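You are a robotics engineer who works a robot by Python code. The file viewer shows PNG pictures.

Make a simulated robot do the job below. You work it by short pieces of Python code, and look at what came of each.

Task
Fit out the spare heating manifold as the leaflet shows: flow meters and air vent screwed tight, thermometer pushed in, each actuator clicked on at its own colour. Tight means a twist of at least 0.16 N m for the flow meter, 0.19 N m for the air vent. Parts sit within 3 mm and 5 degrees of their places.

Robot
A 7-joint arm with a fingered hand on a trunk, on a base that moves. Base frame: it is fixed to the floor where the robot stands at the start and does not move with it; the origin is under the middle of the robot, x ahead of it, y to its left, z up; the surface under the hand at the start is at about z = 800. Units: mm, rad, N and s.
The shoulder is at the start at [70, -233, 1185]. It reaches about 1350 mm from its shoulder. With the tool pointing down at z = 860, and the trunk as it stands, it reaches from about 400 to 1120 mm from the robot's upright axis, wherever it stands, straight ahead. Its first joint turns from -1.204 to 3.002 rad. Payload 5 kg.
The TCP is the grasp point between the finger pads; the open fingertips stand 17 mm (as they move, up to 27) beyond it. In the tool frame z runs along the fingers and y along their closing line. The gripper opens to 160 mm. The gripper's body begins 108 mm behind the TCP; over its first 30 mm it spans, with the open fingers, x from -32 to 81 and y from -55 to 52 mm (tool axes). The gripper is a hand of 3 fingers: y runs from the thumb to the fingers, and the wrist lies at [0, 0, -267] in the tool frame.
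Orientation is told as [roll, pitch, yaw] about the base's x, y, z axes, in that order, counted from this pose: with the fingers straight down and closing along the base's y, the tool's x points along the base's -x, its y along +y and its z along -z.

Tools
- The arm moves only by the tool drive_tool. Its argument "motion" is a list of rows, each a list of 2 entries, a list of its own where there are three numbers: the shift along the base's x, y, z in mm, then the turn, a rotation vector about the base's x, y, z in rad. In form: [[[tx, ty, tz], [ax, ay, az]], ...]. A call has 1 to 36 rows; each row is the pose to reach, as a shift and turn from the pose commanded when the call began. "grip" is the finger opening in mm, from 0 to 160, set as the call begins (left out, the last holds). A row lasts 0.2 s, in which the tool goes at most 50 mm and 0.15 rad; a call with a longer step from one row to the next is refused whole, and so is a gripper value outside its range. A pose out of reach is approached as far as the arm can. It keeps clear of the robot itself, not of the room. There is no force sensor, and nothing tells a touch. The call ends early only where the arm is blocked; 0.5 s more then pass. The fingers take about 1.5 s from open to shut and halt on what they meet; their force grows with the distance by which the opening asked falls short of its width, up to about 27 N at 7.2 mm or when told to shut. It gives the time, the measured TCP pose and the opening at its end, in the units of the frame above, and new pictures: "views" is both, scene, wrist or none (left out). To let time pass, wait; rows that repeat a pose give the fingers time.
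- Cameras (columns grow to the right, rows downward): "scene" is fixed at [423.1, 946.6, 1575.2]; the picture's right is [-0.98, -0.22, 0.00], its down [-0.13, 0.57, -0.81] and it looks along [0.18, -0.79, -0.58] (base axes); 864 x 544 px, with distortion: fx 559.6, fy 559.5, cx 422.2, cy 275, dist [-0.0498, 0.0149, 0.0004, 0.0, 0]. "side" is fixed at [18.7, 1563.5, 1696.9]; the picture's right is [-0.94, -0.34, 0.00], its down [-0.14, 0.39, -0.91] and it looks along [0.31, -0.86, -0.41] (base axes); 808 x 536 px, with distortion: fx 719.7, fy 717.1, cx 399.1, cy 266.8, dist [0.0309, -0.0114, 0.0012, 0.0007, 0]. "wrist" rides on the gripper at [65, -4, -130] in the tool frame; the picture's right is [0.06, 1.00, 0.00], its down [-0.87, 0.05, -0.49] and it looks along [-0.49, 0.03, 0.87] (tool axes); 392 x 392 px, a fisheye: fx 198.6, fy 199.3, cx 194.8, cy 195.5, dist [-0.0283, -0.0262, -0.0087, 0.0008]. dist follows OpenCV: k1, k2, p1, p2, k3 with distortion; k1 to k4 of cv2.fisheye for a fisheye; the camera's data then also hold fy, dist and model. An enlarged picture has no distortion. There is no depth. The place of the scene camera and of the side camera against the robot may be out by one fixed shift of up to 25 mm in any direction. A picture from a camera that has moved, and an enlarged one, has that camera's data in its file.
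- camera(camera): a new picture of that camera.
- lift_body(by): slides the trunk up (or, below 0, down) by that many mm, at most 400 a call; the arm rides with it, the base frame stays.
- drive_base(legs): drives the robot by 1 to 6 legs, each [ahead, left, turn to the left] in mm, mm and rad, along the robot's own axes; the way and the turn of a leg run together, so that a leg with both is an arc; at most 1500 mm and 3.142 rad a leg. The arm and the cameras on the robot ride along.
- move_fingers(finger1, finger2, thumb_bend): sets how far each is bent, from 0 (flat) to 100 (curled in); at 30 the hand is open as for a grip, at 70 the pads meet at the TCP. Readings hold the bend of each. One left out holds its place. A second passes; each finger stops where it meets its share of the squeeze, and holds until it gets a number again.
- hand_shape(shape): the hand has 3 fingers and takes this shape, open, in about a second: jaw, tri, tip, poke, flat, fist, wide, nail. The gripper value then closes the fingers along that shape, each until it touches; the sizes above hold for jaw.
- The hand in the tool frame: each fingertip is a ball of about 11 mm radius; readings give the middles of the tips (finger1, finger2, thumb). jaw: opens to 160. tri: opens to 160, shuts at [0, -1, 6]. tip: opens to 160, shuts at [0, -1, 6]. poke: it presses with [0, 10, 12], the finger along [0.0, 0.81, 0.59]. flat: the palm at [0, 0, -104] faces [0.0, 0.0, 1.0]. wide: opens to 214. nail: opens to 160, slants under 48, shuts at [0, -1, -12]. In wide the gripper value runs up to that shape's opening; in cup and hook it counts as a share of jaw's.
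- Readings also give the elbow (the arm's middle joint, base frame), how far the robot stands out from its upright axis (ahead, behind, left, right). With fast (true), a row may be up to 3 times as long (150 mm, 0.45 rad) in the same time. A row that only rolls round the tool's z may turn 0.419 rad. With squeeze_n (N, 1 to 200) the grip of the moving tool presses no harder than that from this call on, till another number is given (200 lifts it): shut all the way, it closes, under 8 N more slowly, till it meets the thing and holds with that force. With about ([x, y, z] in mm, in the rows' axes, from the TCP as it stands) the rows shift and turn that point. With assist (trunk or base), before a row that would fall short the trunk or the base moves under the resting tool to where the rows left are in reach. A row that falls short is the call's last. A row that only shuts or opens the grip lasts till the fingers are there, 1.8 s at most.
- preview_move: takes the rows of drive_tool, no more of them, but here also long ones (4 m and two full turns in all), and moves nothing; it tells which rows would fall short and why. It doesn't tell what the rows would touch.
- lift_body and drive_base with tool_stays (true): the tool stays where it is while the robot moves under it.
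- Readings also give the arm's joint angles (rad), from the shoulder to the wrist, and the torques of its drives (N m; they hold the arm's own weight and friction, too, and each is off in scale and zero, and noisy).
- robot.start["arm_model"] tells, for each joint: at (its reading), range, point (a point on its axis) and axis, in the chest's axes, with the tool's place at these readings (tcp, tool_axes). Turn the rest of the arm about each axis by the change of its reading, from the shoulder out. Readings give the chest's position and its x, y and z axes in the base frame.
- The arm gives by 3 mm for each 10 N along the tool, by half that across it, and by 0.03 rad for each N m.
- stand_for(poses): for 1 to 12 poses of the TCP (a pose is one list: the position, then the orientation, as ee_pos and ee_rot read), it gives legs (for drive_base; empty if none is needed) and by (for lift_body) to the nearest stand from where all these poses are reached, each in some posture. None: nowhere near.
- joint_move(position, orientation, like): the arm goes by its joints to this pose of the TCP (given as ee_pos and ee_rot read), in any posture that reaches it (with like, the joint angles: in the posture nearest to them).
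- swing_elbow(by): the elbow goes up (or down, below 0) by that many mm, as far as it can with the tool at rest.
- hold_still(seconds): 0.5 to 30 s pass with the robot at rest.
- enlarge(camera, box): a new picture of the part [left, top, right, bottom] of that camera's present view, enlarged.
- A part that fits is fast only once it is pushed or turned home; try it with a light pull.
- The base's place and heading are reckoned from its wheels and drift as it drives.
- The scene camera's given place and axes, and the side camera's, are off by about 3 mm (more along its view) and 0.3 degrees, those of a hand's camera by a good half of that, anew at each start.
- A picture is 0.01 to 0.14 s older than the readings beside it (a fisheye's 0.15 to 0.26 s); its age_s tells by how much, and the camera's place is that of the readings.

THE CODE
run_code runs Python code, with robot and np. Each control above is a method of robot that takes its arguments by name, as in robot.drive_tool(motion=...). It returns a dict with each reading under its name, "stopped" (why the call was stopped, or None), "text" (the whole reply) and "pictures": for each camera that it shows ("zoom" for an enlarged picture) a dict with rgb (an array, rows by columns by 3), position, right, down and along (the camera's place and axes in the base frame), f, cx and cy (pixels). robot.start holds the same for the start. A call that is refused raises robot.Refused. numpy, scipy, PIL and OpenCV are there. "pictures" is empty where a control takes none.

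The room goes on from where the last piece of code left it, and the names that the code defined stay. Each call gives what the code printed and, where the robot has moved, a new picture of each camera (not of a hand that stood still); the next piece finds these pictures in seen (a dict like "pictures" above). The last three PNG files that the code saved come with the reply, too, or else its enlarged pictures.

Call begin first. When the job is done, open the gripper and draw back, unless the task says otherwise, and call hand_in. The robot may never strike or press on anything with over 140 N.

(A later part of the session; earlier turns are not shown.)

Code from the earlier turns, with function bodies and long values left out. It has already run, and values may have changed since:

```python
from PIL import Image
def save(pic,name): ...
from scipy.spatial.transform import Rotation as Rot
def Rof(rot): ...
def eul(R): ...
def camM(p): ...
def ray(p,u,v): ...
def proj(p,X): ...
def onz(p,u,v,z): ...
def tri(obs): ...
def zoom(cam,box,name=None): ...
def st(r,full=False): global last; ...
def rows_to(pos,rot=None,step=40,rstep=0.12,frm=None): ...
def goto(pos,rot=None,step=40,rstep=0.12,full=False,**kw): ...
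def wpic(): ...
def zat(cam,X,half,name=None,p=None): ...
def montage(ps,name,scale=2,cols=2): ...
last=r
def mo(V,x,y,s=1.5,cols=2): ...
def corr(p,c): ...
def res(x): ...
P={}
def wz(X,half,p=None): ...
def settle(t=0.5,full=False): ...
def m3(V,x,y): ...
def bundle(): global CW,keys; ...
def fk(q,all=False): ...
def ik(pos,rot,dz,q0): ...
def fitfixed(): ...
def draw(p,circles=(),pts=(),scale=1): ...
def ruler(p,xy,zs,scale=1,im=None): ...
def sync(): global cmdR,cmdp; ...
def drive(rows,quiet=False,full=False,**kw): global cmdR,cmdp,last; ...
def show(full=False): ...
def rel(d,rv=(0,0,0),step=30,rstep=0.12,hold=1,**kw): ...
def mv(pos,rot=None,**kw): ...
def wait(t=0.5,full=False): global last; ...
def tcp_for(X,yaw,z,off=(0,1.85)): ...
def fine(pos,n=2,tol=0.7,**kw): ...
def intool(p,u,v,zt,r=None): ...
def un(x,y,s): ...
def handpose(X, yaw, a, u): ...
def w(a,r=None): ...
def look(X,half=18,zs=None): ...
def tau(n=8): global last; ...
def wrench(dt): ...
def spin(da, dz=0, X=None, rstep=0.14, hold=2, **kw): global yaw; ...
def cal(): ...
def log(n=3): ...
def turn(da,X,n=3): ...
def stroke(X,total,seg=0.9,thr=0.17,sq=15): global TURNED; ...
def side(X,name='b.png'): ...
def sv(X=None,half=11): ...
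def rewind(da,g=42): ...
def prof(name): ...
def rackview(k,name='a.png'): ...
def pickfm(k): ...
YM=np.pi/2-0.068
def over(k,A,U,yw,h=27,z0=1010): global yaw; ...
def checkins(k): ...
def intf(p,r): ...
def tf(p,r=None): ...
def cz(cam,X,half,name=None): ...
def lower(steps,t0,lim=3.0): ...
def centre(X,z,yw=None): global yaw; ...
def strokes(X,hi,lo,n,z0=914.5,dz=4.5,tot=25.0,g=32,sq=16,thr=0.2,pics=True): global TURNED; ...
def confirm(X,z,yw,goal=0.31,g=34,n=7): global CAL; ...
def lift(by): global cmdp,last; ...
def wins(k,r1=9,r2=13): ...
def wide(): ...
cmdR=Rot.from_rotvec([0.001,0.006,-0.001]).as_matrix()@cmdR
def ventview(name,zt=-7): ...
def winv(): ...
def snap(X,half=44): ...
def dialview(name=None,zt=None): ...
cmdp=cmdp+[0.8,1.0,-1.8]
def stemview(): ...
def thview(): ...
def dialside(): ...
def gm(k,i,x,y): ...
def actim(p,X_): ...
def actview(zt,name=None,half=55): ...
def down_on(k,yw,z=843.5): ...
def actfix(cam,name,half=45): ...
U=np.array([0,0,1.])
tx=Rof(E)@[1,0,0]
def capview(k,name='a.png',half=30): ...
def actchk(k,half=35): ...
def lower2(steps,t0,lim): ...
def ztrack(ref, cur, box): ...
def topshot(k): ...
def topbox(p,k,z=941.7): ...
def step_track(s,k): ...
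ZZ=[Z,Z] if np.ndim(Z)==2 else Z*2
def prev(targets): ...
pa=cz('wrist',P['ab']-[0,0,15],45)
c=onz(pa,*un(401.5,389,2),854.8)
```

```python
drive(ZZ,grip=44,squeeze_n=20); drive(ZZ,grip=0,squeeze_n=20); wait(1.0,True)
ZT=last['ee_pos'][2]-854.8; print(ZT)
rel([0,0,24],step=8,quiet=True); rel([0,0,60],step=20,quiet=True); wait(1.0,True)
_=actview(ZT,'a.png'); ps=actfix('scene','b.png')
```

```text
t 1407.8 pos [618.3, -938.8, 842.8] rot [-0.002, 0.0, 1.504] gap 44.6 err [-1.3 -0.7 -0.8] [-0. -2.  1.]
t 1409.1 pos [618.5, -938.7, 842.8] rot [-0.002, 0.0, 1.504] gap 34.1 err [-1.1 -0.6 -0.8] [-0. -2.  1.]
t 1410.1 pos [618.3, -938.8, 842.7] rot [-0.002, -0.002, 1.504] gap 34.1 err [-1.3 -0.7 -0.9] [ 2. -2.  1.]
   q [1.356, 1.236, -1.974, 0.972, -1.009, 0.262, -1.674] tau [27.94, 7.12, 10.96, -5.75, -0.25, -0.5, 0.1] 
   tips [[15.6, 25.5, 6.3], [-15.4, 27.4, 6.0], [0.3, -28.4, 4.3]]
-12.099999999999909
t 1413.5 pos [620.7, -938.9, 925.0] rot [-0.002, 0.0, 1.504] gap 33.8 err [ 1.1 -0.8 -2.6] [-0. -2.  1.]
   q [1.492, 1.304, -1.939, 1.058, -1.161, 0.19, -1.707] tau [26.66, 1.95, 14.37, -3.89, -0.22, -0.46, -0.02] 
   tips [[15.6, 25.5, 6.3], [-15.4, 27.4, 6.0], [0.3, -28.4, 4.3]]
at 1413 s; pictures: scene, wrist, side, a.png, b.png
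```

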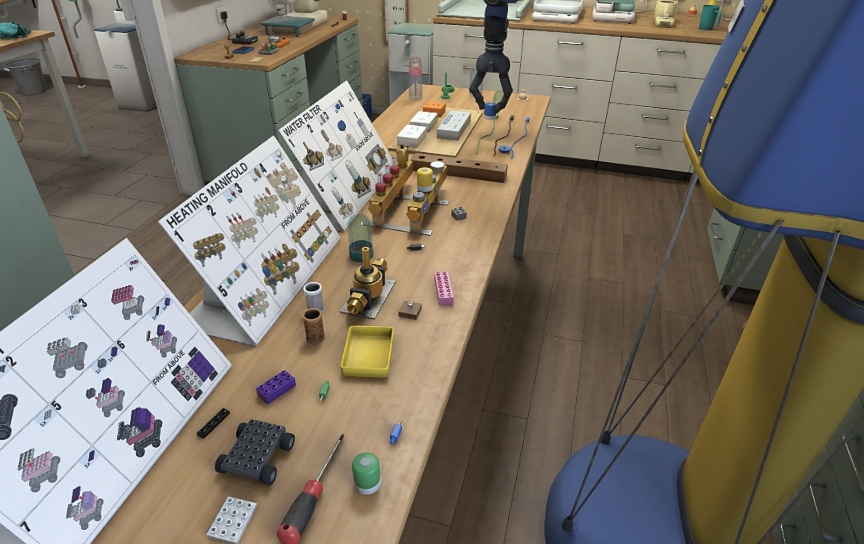

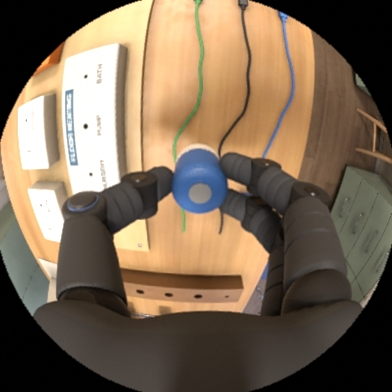

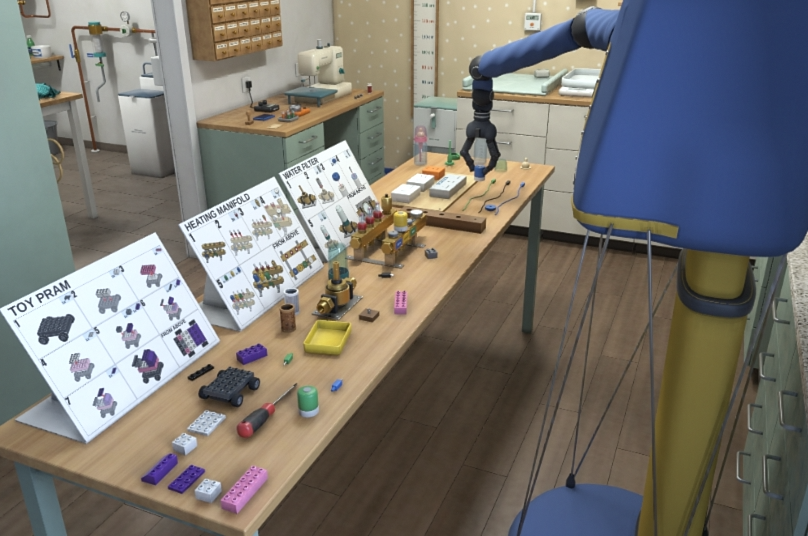

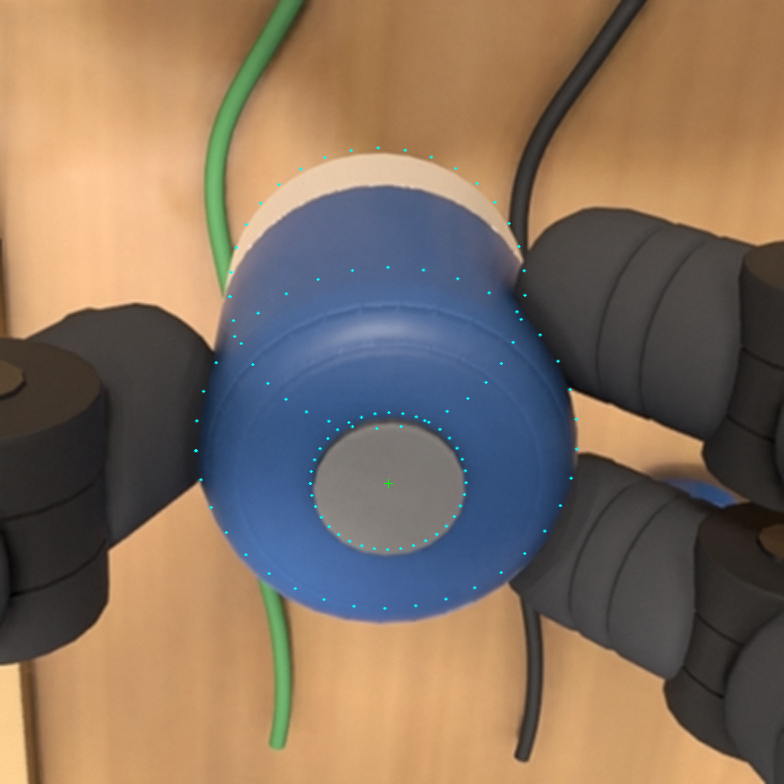

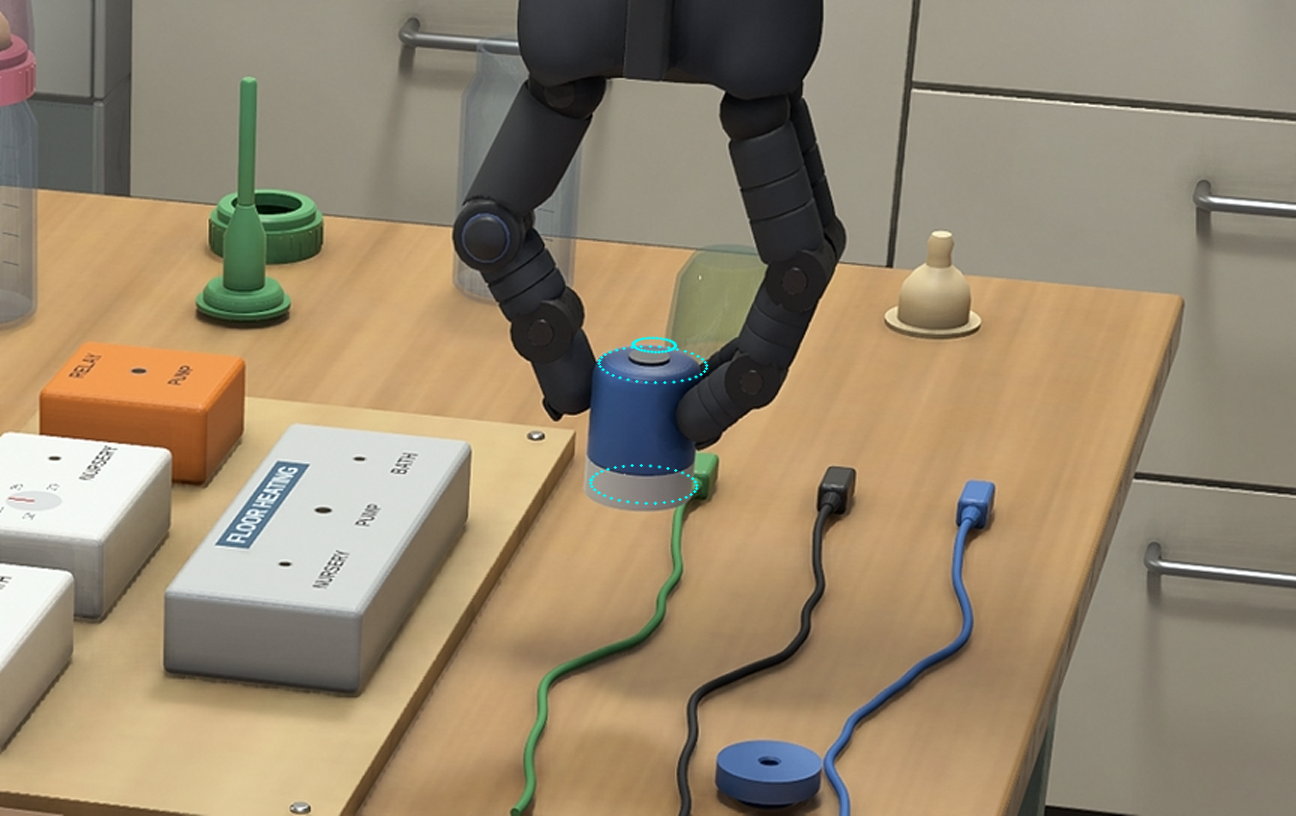

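```python
ZT=-10.5; OFFb=(-0.7,1.8)
A=np.array([*OFFb,ZT+54.5])
mv([cmdp[0],cmdp[1],1030],step=20,quiet=True)
T,E=handpose(P['cb']+[0,0,25],YM,A,U); V=T-45*tx
mv([640,-560,1035],E,step=30,quiet=True); mv([V[0],V[1],1035],step=30,quiet=True); mv(V+[0,0,5],step=12,quiet=True); wait(1.2,True)
pa=capview('cb')
for cam,nm in (('scene','b.png'),('side','c.png')):
    p=cz(cam,w([0,0,25]),35)
    Image.fromarray(draw(p,[(w([*A[:2],ZT]),8),(w(A),20.5),([*P['cy'][:2],942],8)],scale=1.4)).save(nm)
```

```text
t 1425.5 pos [726.3, -256.2, 976.0] rot [-0.002, 0.0, 1.504] gap 32.4 err [-1.8  0.7  1.3] [-0. -2.  1.]
   q [1.412, 0.782, -1.637, 1.81, -1.421, -0.159, -0.485] tau [43.65, 1.45, 18.29, 4.49, -0.24, -0.27, -0.03] 
   tips [[14.3, 25.9, 5.9], [-15.4, 27.4, 6.0], [-0.4, -28.0, 4.3]]
at 1426 s; pictures: scene, wrist, side, a.png, b.png, c.png
```

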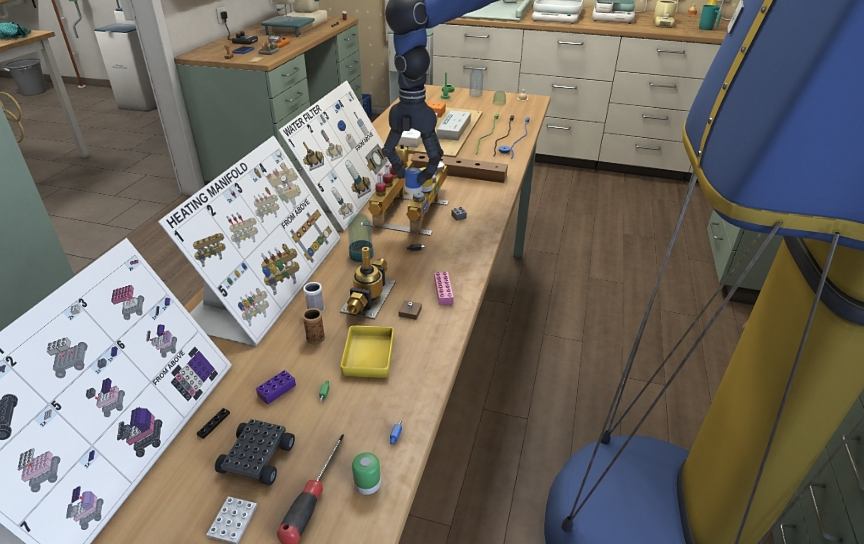

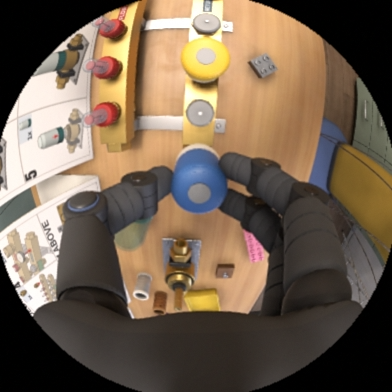

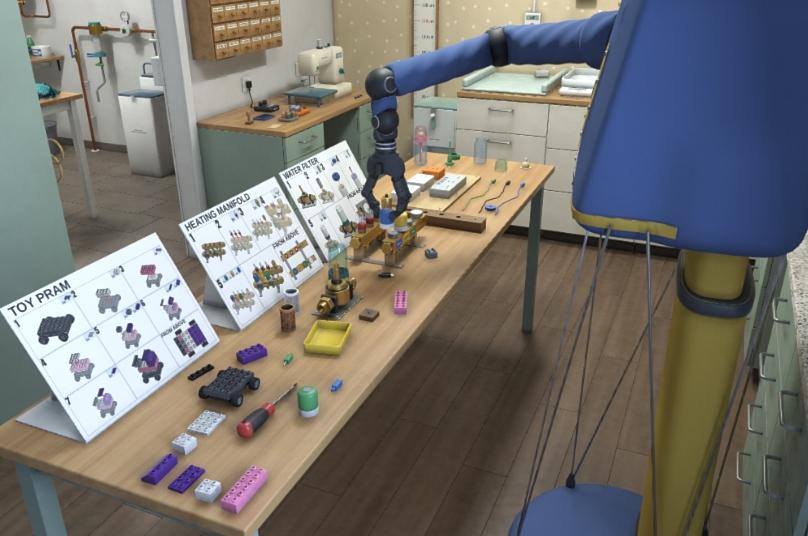

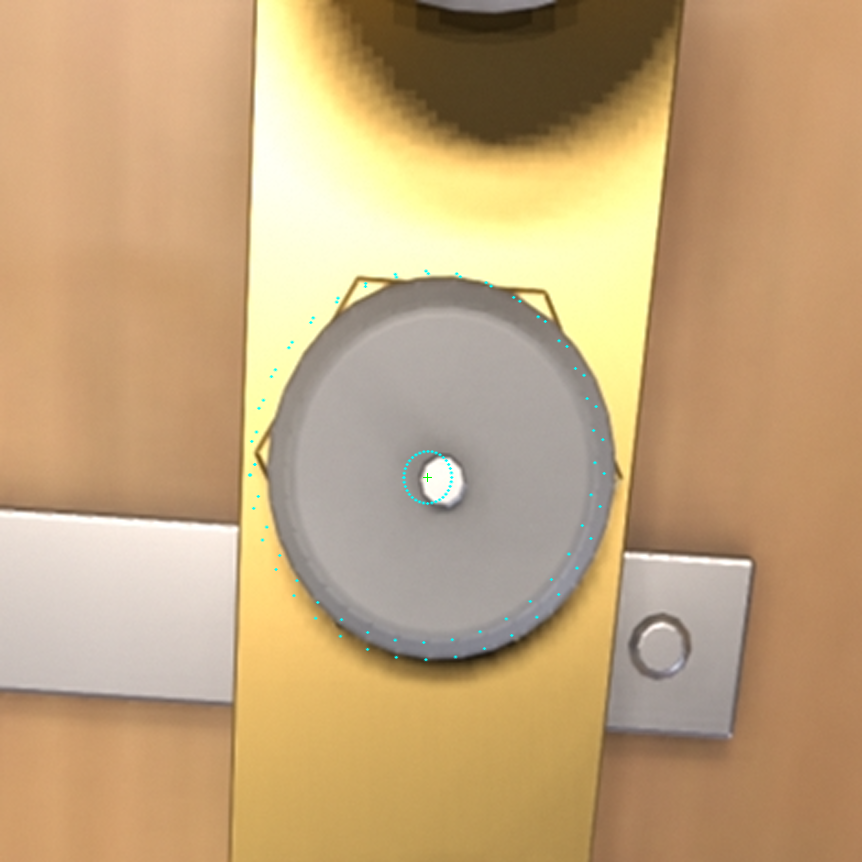

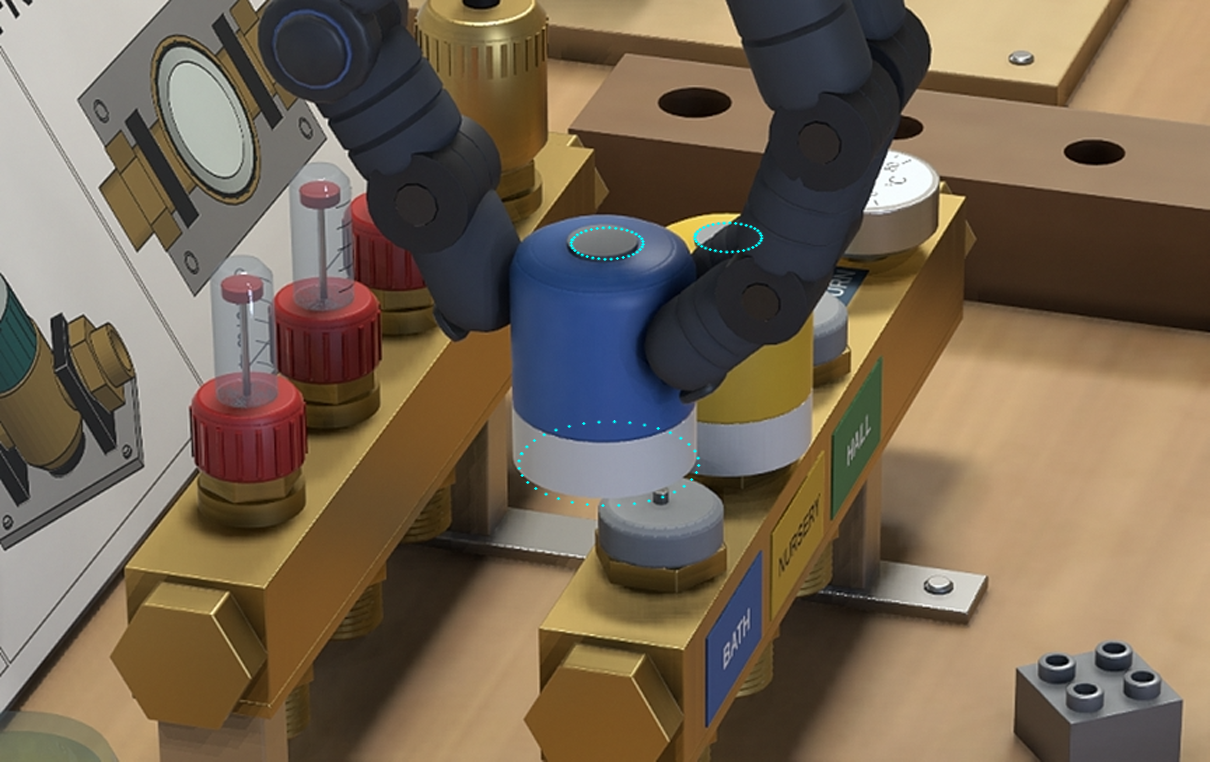

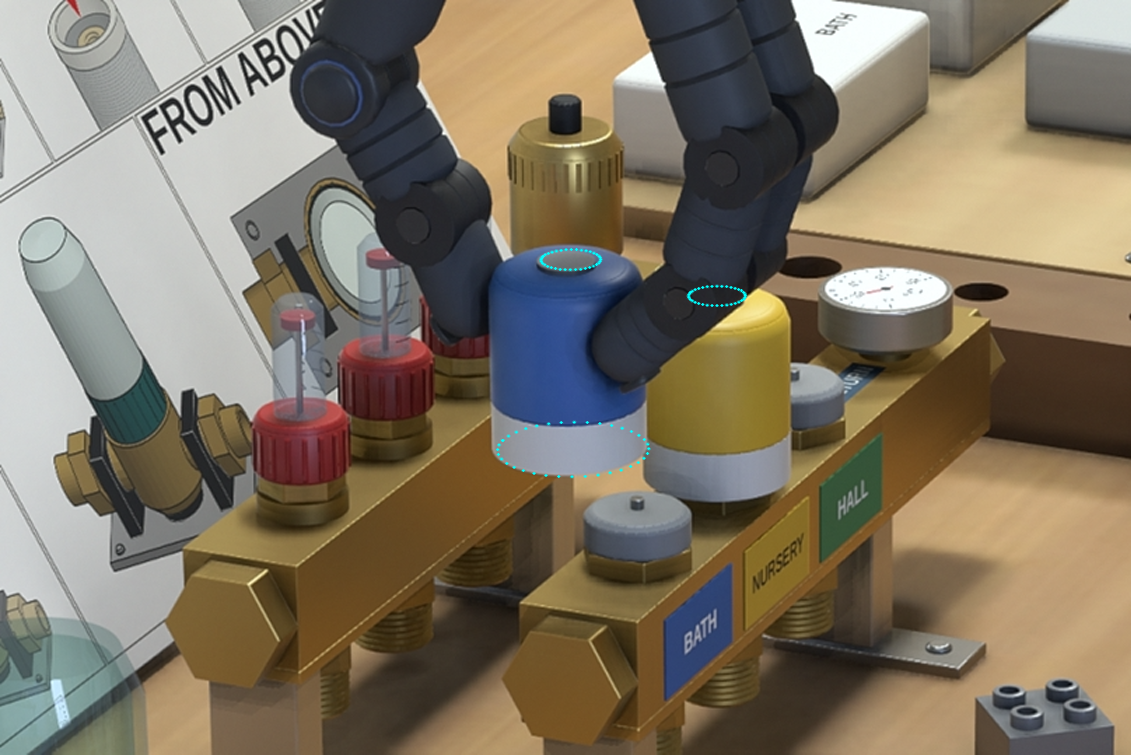

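```python
c=onz(pa,*un(441.5,480,2.2),901); print(c)
ZT=-11.3; A=np.array([-0.3,1.6,ZT+54.5])
d=np.array([c[0],c[1],919])-w(A); print(d)
rel([d[0],d[1],0],step=10,hold=2,quiet=True); rel([0,0,d[2]],step=5,hold=3,quiet=True); wait(0.8,True); print('bottom',w(A))
P['cb']=np.array([723.1,-301.3,901.])
_=actchk('cb'); _=actview(ZT,'a.png')
```

```text
[ 722.16 -300.74  901.  ]
[ -2.65 -44.94 -13.8 ]
t 1429.2 pos [724.9, -301.4, 960.2] rot [-0.002, 0.0, 1.504] gap 32.4 err [-0.6  0.4 -0.7] [-0. -2.  1.]
   q [1.545, 0.822, -1.883, 1.806, -1.25, -0.099, -0.532] tau [41.34, -1.05, 18.3, 2.87, -0.16, -0.35, -0.06] 
   tips [[14.3, 25.9, 5.9], [-15.4, 27.4, 6.0], [-0.4, -28.0, 4.3]]
bottom [ 723.41 -301.    917.  ]
at 1429 s; pictures: scene, wrist, side, b.png, c.png, a.png
```

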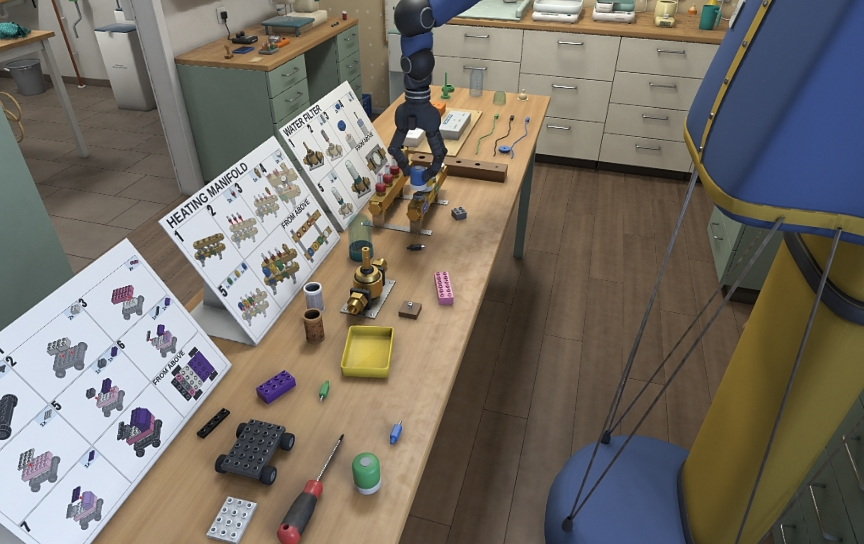

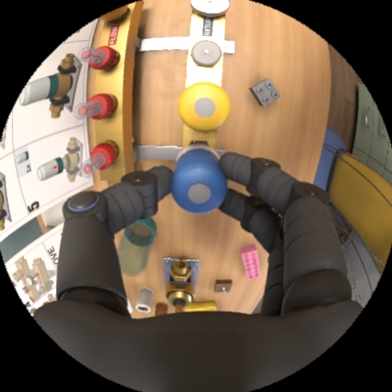

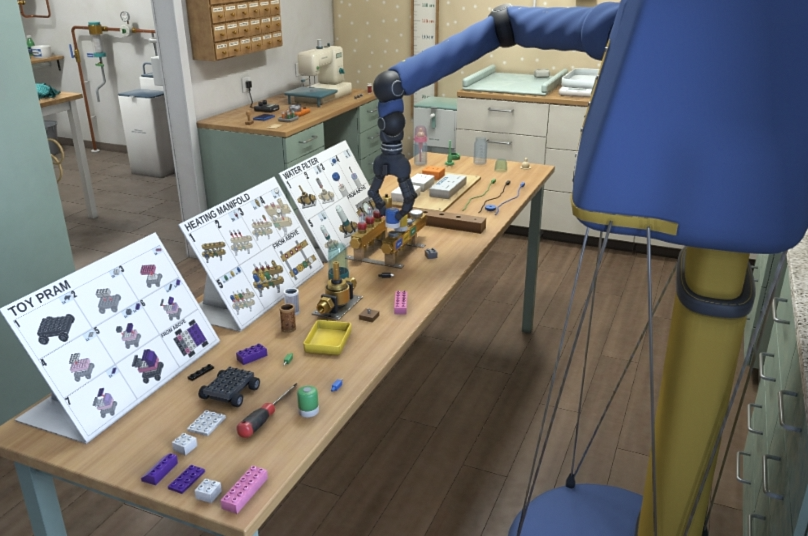

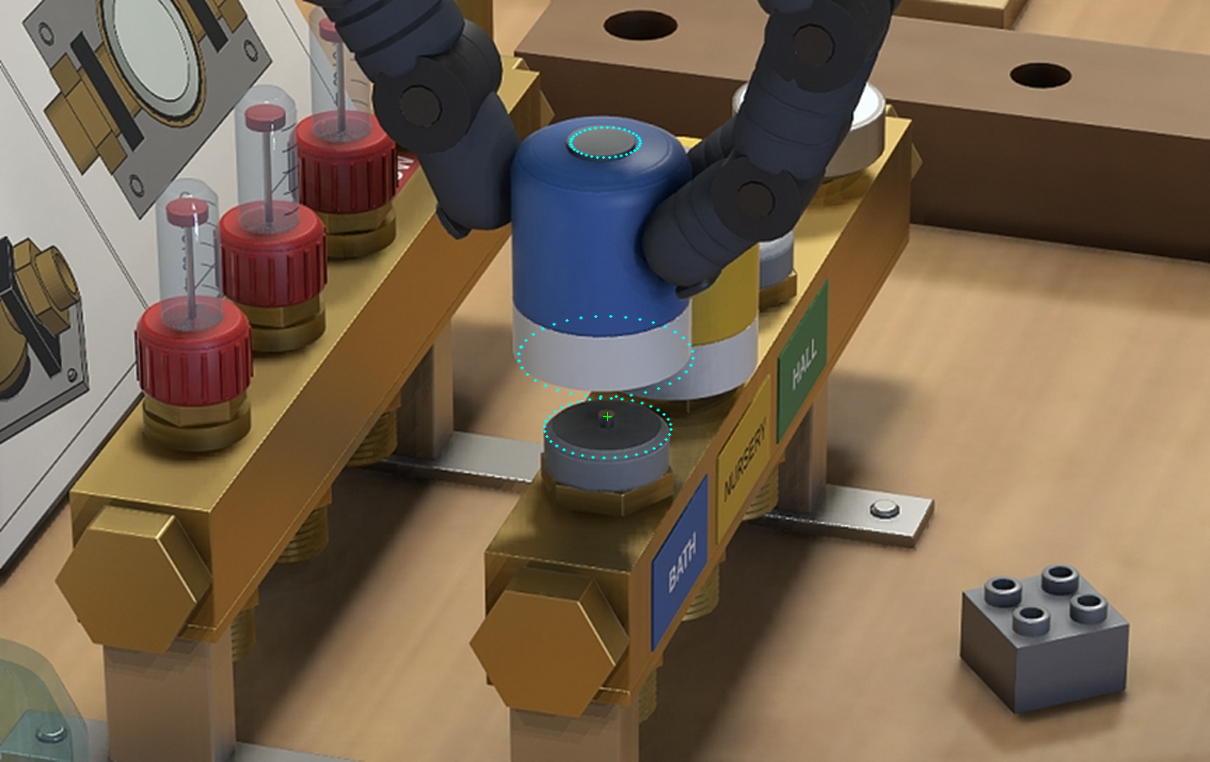

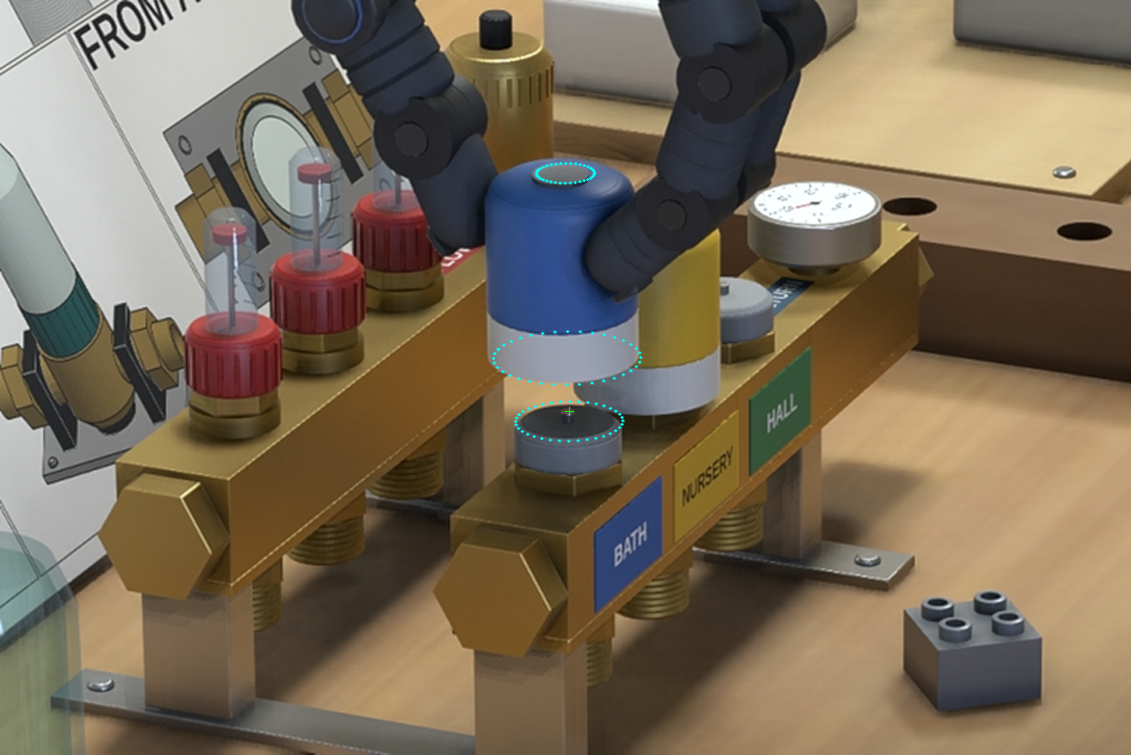

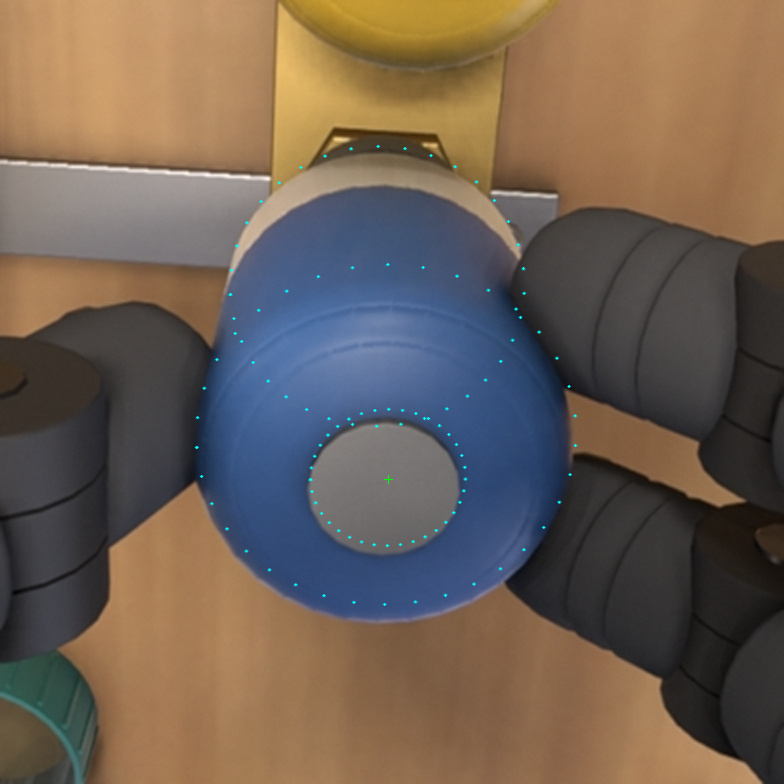

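```python
rel([-1.2,-0.4,-11],step=4,hold=3,quiet=True); wait(0.8); print(w(A))
t0=tau(6)
lower2([3,3,3,2,2,2,2,2,2,2],t0,4.5)
_=actchk('cb'); _=actview(ZT,'a.png')
```

```text
t 1431.3 pos [724.1, -302.0, 950.3] rot [-0.002, 0.0, 1.504] gap 32.4 err [-0.2  0.2  0.4] [-0. -2.  1.]
[ 722.61 -301.6   907.1 ]
bottom [ 722.8 -302.5  904.3] cmd z 946.9 ee z 947.5 rot [-0.002, 0.0, 1.504] F [ 0.1  0.2 -0.3] gap 32.7
bottom [ 723.4 -301.5  901.4] cmd z 943.9 ee z 944.6 rot [-0.002, 0.0, 1.504] F [ 0.5  0.  -0.6] gap 32.7
bottom [ 722.2 -301.9  898.5] cmd z 940.9 ee z 941.7 rot [-0.002, 0.0, 1.504] F [ 0.2  0.3 -0.4] gap 32.7
bottom [ 721.2 -302.2  896.8] cmd z 938.9 ee z 940.0 rot [-0.002, 0.0, 1.504] F [ 0.   0.1 -0.1] gap 32.7
bottom [ 721.7 -301.3  893.6] cmd z 936.9 ee z 936.8 rot [-0.004, -0.002, 1.504] F [0.6 0.3 0.1] gap 32.8
bottom [ 722.5 -301.6  891.5] cmd z 934.9 ee z 934.7 rot [-0.004, -0.002, 1.504] F [ 1.1  0.1 -0.5] gap 33.0
bottom [ 722.4 -302.4  889.4] cmd z 932.9 ee z 932.6 rot [-0.004, -0.002, 1.504] F [ 1.4 -0.1 -0.3] gap 33.0
bottom [ 723.3 -300.7  887.3] cmd z 930.9 ee z 930.5 rot [-0.004, 0.0, 1.504] F [ 1.8 -0.8  0.2] gap 33.0
bottom [ 722.8 -300.6  885.8] cmd z 928.9 ee z 929.0 rot [-0.002, 0.0, 1.504] F [-0.2 -0.1  1.7] gap 33.0
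bottom [ 723.3 -302.3  886.4] cmd z 926.9 ee z 929.6 rot [-0.002, -0.003, 1.503] F [ 0.2 -1.9  7.1] gap 33.2
at 1458 s; pictures: scene, wrist, side, b.png, c.png, a.png
```

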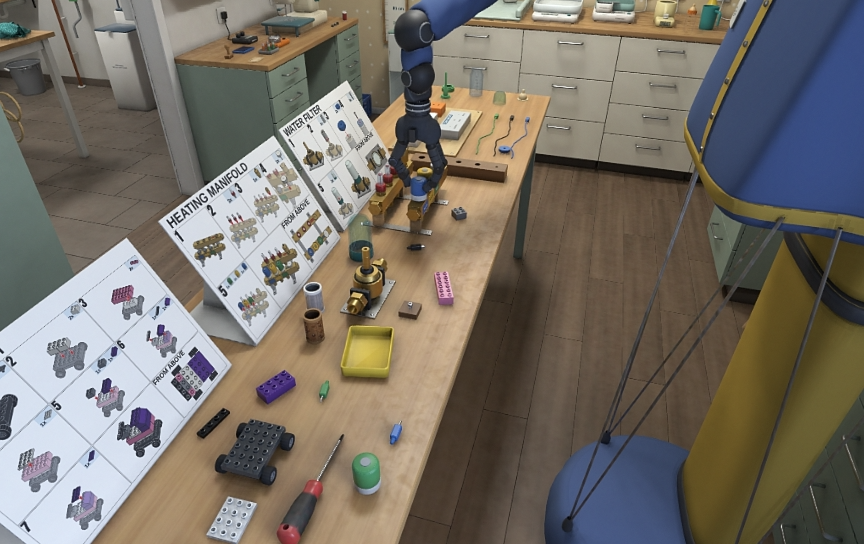

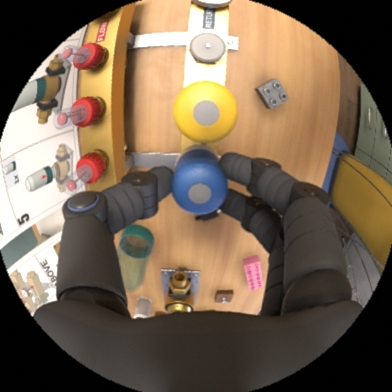

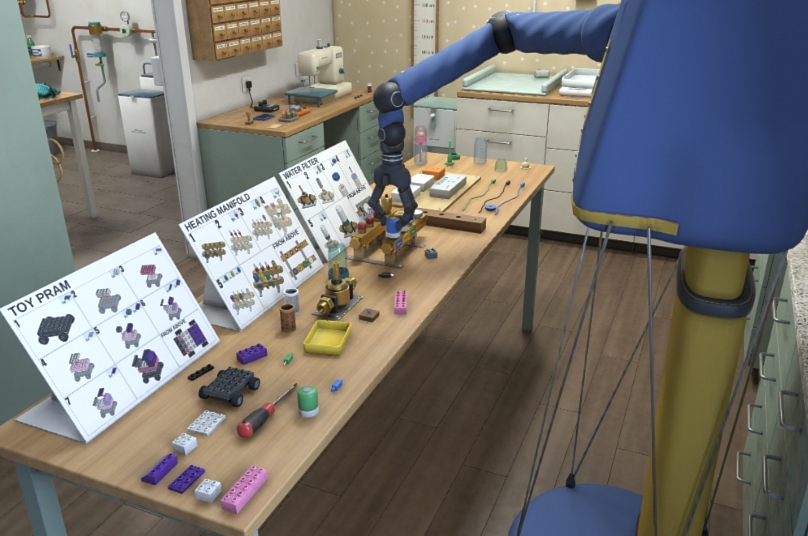

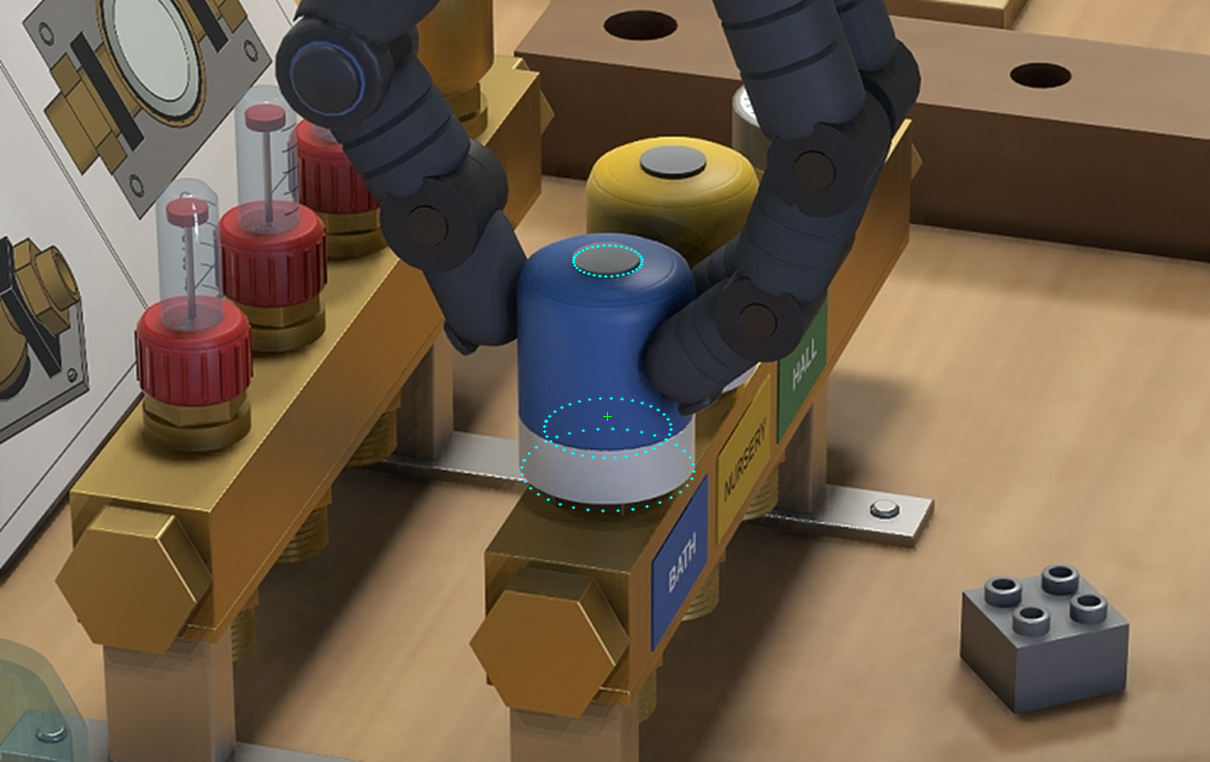

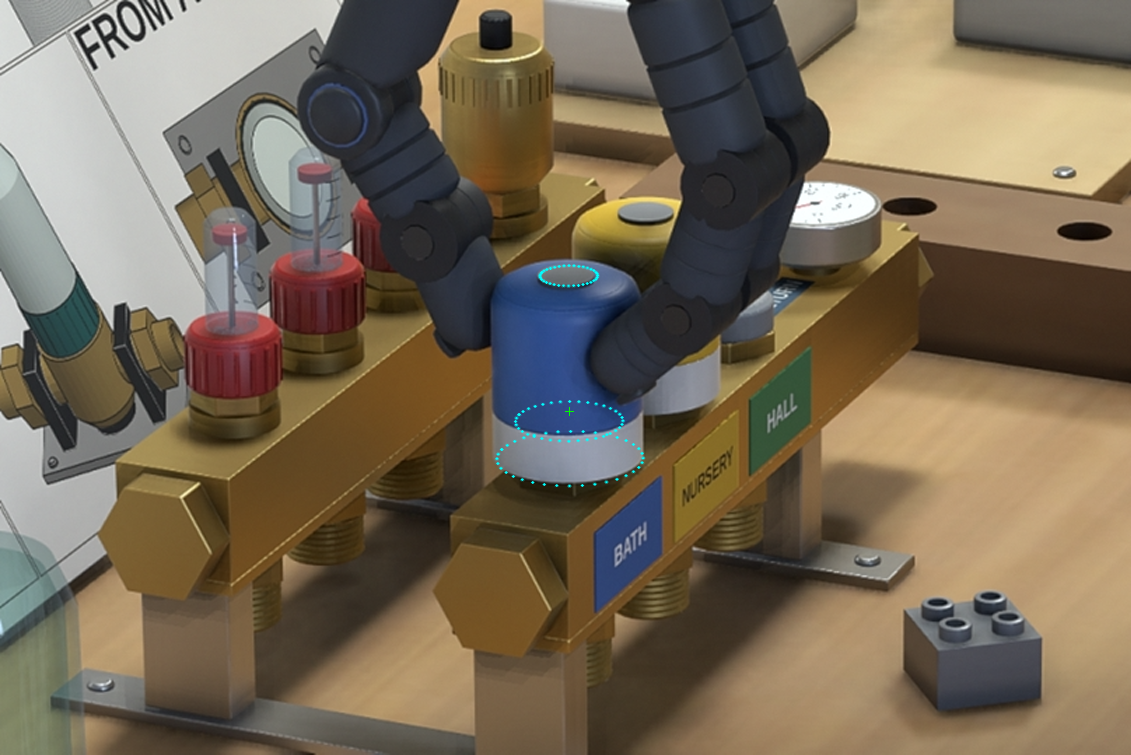

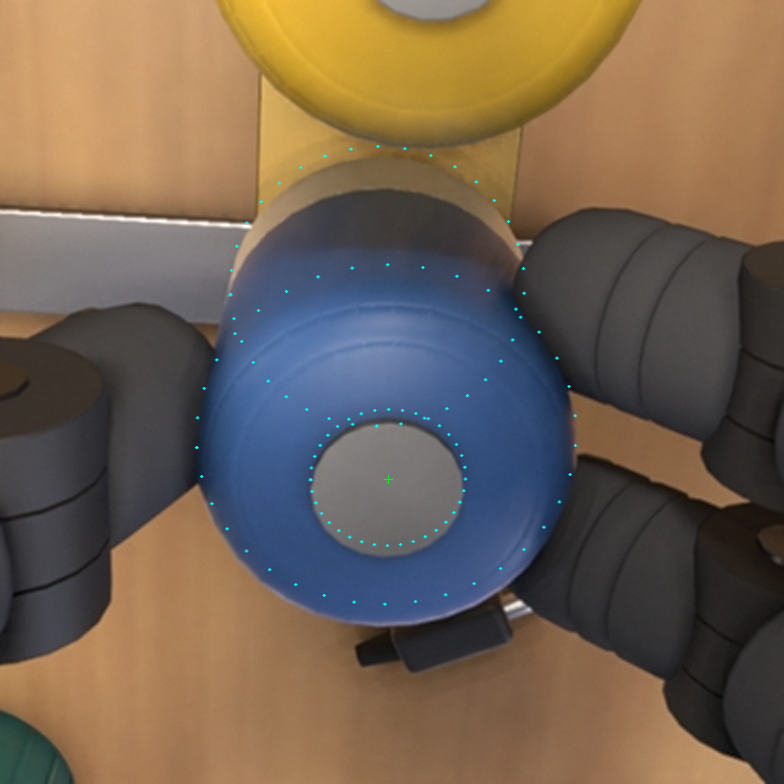

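```python
ref=topshot('cb'); bx=topbox(ref,'cb'); ppm=(proj(ref,[*P['cb'][:2],931])-proj(ref,[*P['cb'][:2],941]))[1]/10
drive(ZZ,grip=0,squeeze_n=200)
for s in [-2,-2,-2,-2]:
    F,dz,cur=step_track(s,'cb')
    if F[2]>20: break
print('ease off and pull')
for s in [4,3,2,1.2,1.2,1.2,1.0,1.0]:
    F,dz,cur=step_track(s,'cb')
    if F[2]<-6 or dz>0.8: break
montage([ref,cur],'b.png',scale=1)
```

```text
t 1458.8 pos [724.9, -302.9, 929.5] rot [-0.002, -0.003, 1.503] gap 33.2 err [ 0.6 -0.7  2.6] [ 3. -2.  0.]
cmd z 924.9 [724.8, -302.9, 929.3] F [ 1.1 -1.8 11.8] gap 33.6 top du 0.02 dz -0.01
cmd z 922.9 [724.6, -302.3, 930.0] F [ 0.8 -2.2 16.3] gap 33.6 top du 0.01 dz -0.01
cmd z 920.9 [724.8, -302.3, 929.6] F [-0.1 -2.5 20.7] gap 34.3 top du -0.01 dz -0.01
ease off and pull
cmd z 924.9 [724.9, -302.3, 929.9] F [-0.5 -1.9 10. ] gap 34.3 top du -0.01 dz -0.01
cmd z 927.9 [724.7, -302.4, 930.3] F [ 2.8 -1.6  5. ] gap 34.2 top du 0.02 dz 0.12
cmd z 929.9 [724.0, -303.0, 929.5] F [3.8 1.4 0.1] gap 34.1 top du 0.03 dz 0.13
cmd z 931.1 [724.0, -303.0, 929.5] F [3.7 1.4 0. ] gap 34.1 top du 0.03 dz 0.13
cmd z 932.3 [723.5, -302.9, 930.1] F [ 6.1 -0.7 -5.4] gap 32.7 top du 0.04 dz 0.12
cmd z 933.5 [724.0, -302.0, 930.7] F [ 4.3 -0.7 -6.7] gap 32.6 top du 0.04 dz 0.12
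at 1485 s; pictures: scene, wrist, side, b.png
```

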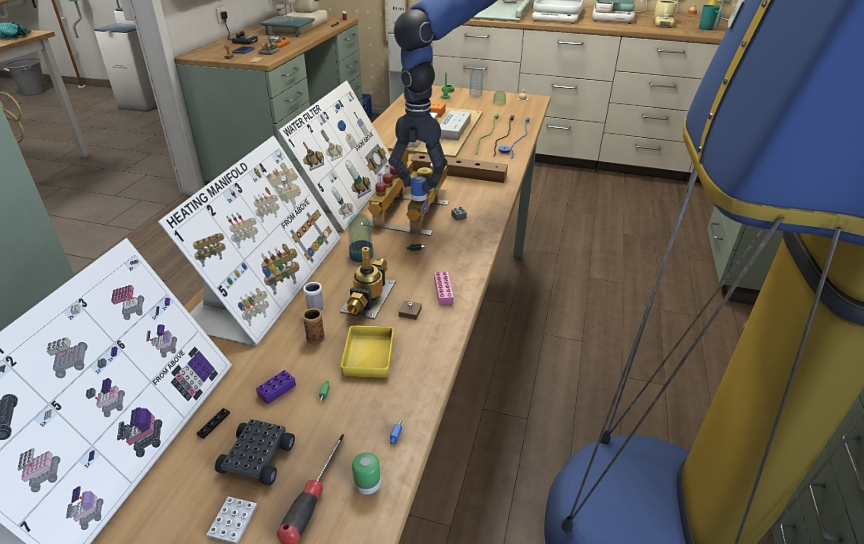

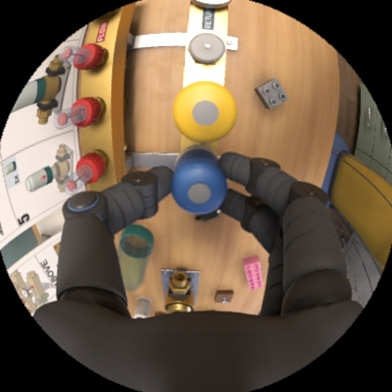

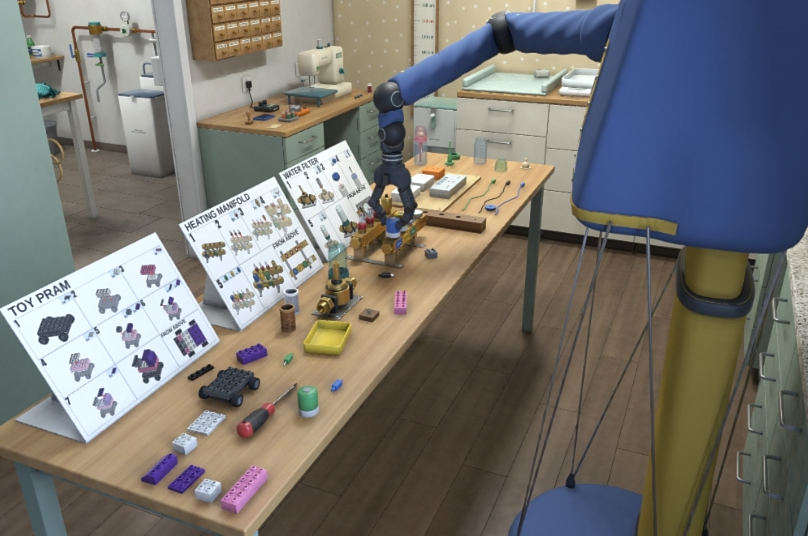

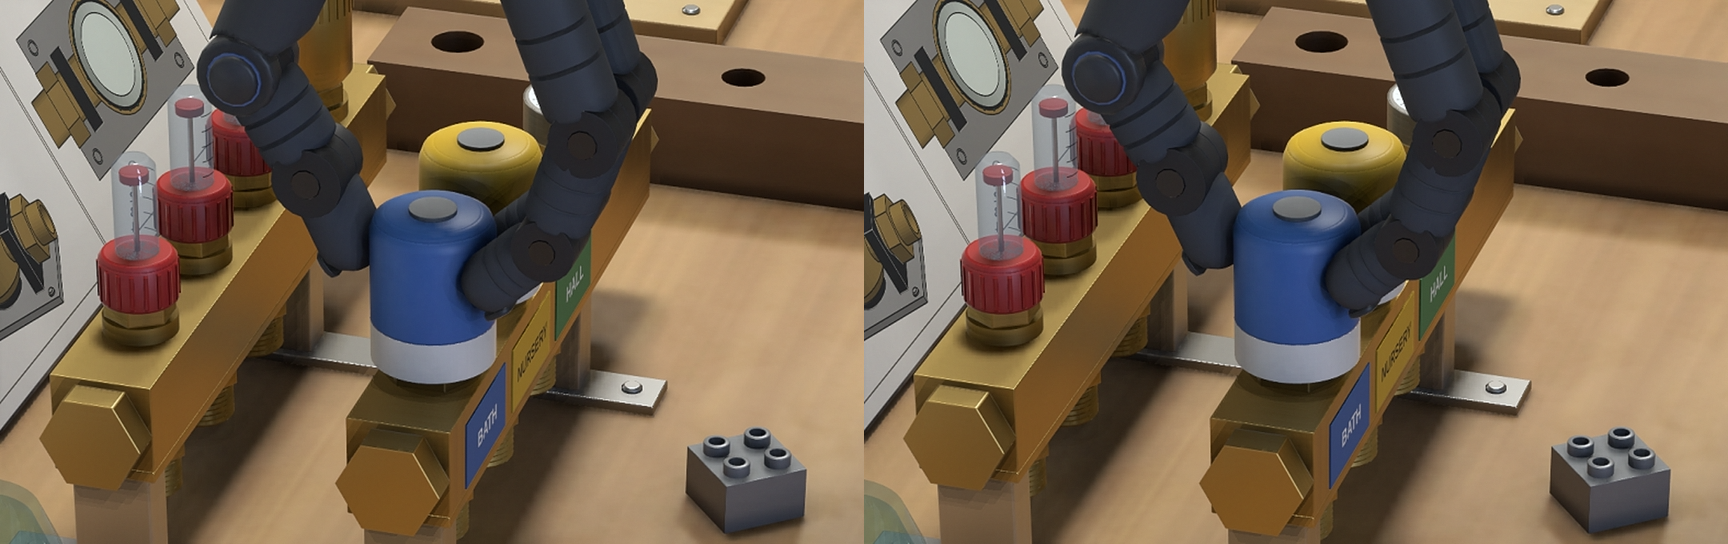

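```python
step_track(-9,'cb'); step_track(4,'cb')
drive(ZZ,grip=44,squeeze_n=20); drive(ZZ,grip=56); 
rel([0,0,40],step=8,quiet=True); rel([0,0,75],step=20,quiet=True); wait(0.8,True)
cur=topshot('cb'); print(np.array(ztrack(ref,cur,bx))/ppm)
for cam,nm in (('scene','b.png'),('side','c.png')):
    p=cz(cam,[*P['cy'][:2],905],35); Image.fromarray(draw(p,[([*P[k][:2],z],r) for k in ('cb','cy') for z,r in ((942,8),(888,20.5))],scale=1.4)).save(nm)
p=cz('scene',P['ag']-[0,0,25],100); Image.fromarray(draw(p,[(P['ag'],8)],scale=1.4)).save('a.png')
print(last['text'])
print(robot.stand_for(poses=[[624,467,843,0,0,YM],[624,467,1000,0,0,YM]]))
print(robot.stand_for(poses=[[624,467,843,0,0,YM],[624,467,1000,0,0,YM],[717,-410,928,0,0,YM],[717,-410,1030,0,0,YM]]))
```

```text
cmd z 924.5 [724.4, -302.8, 930.6] F [ 1.  -2.6 11.1] gap 33.1 top du -0.00 dz 0.12
cmd z 928.5 [724.3, -303.0, 930.9] F [3.9 0.8 3. ] gap 33.0 top du 0.04 dz 0.12
t 1492.5 pos [724.2, -303.8, 929.3] rot [0.0, -0.002, 1.505] gap 44.1 err [-0.1 -1.6  0.8] [ 2. -0.  2.]
t 1493.2 pos [724.3, -303.8, 929.3] rot [0.0, -0.002, 1.505] gap 56.2 err [ 0.  -1.6  0.8] [ 2. -0.  2.]
t 1496.8 pos [724.9, -301.9, 1042.4] rot [0.0, -0.004, 1.505] gap 56.5 err [ 0.6  0.3 -1.1] [ 4. -0.  2.]
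   q [1.731, 0.824, -1.979, 1.871, -1.26, 0.012, -0.476] tau [40.67, -3.87, 17.75, 0.79, -0.37, -0.35, 0.06] 
   tips [[14.3, 38.9, 5.3], [-14.3, 37.9, 6.1], [-0.5, -40.0, 4.6]]
[-6.5   8.99]
t: 1496.8
ee_pos: [724.9, -301.9, 1042.4]
ee_rot: [0.0, -0.004, 1.505]
finger_gap: 56.5
shape: jaw
bend: [56.0, 56.0, 56.0]
fingertips: [[14.3, 38.9, 5.3], [-14.3, 37.9, 6.1], [-0.5, -40.0, 4.6]]
joint angles: [1.731, 0.824, -1.979, 1.871, -1.26, 0.012, -0.476]
joint torques: [40.67, -3.87, 17.75, 0.79, -0.37, -0.35, 0.06]
elbow: [473.8, -618.9, 1535.7]
trunk travel left (down, up): [-874.0, 66.0]
robot x, y, heading: [2.6, -1.4, -0.003]
stands out: [813.0, 280.0, 280.0, 724.0]
chest position: [5.9, -8.4, 1486.7]
chest axes: [[1.0, 0.0, -0.0045], [0.0, 1.0, 0.0046], [0.0045, -0.0046, 1.0]]
{'stopped': None, 'text': 'legs: [[75.0, 75.0, 0.0]]\nby: 0.0', 'legs': [[75.0, 75.0, 0.0]], 'by': 0.0, 'pictures': {}}
{'stopped': None, 'text': 'legs: [[75.0, 75.0, 0.0]]\nby: 0.0', 'legs': [[75.0, 75.0, 0.0]], 'by': 0.0, 'pictures': {}}
at 1497 s; pictures: scene, wrist, side, b.png, c.png, a.png
```

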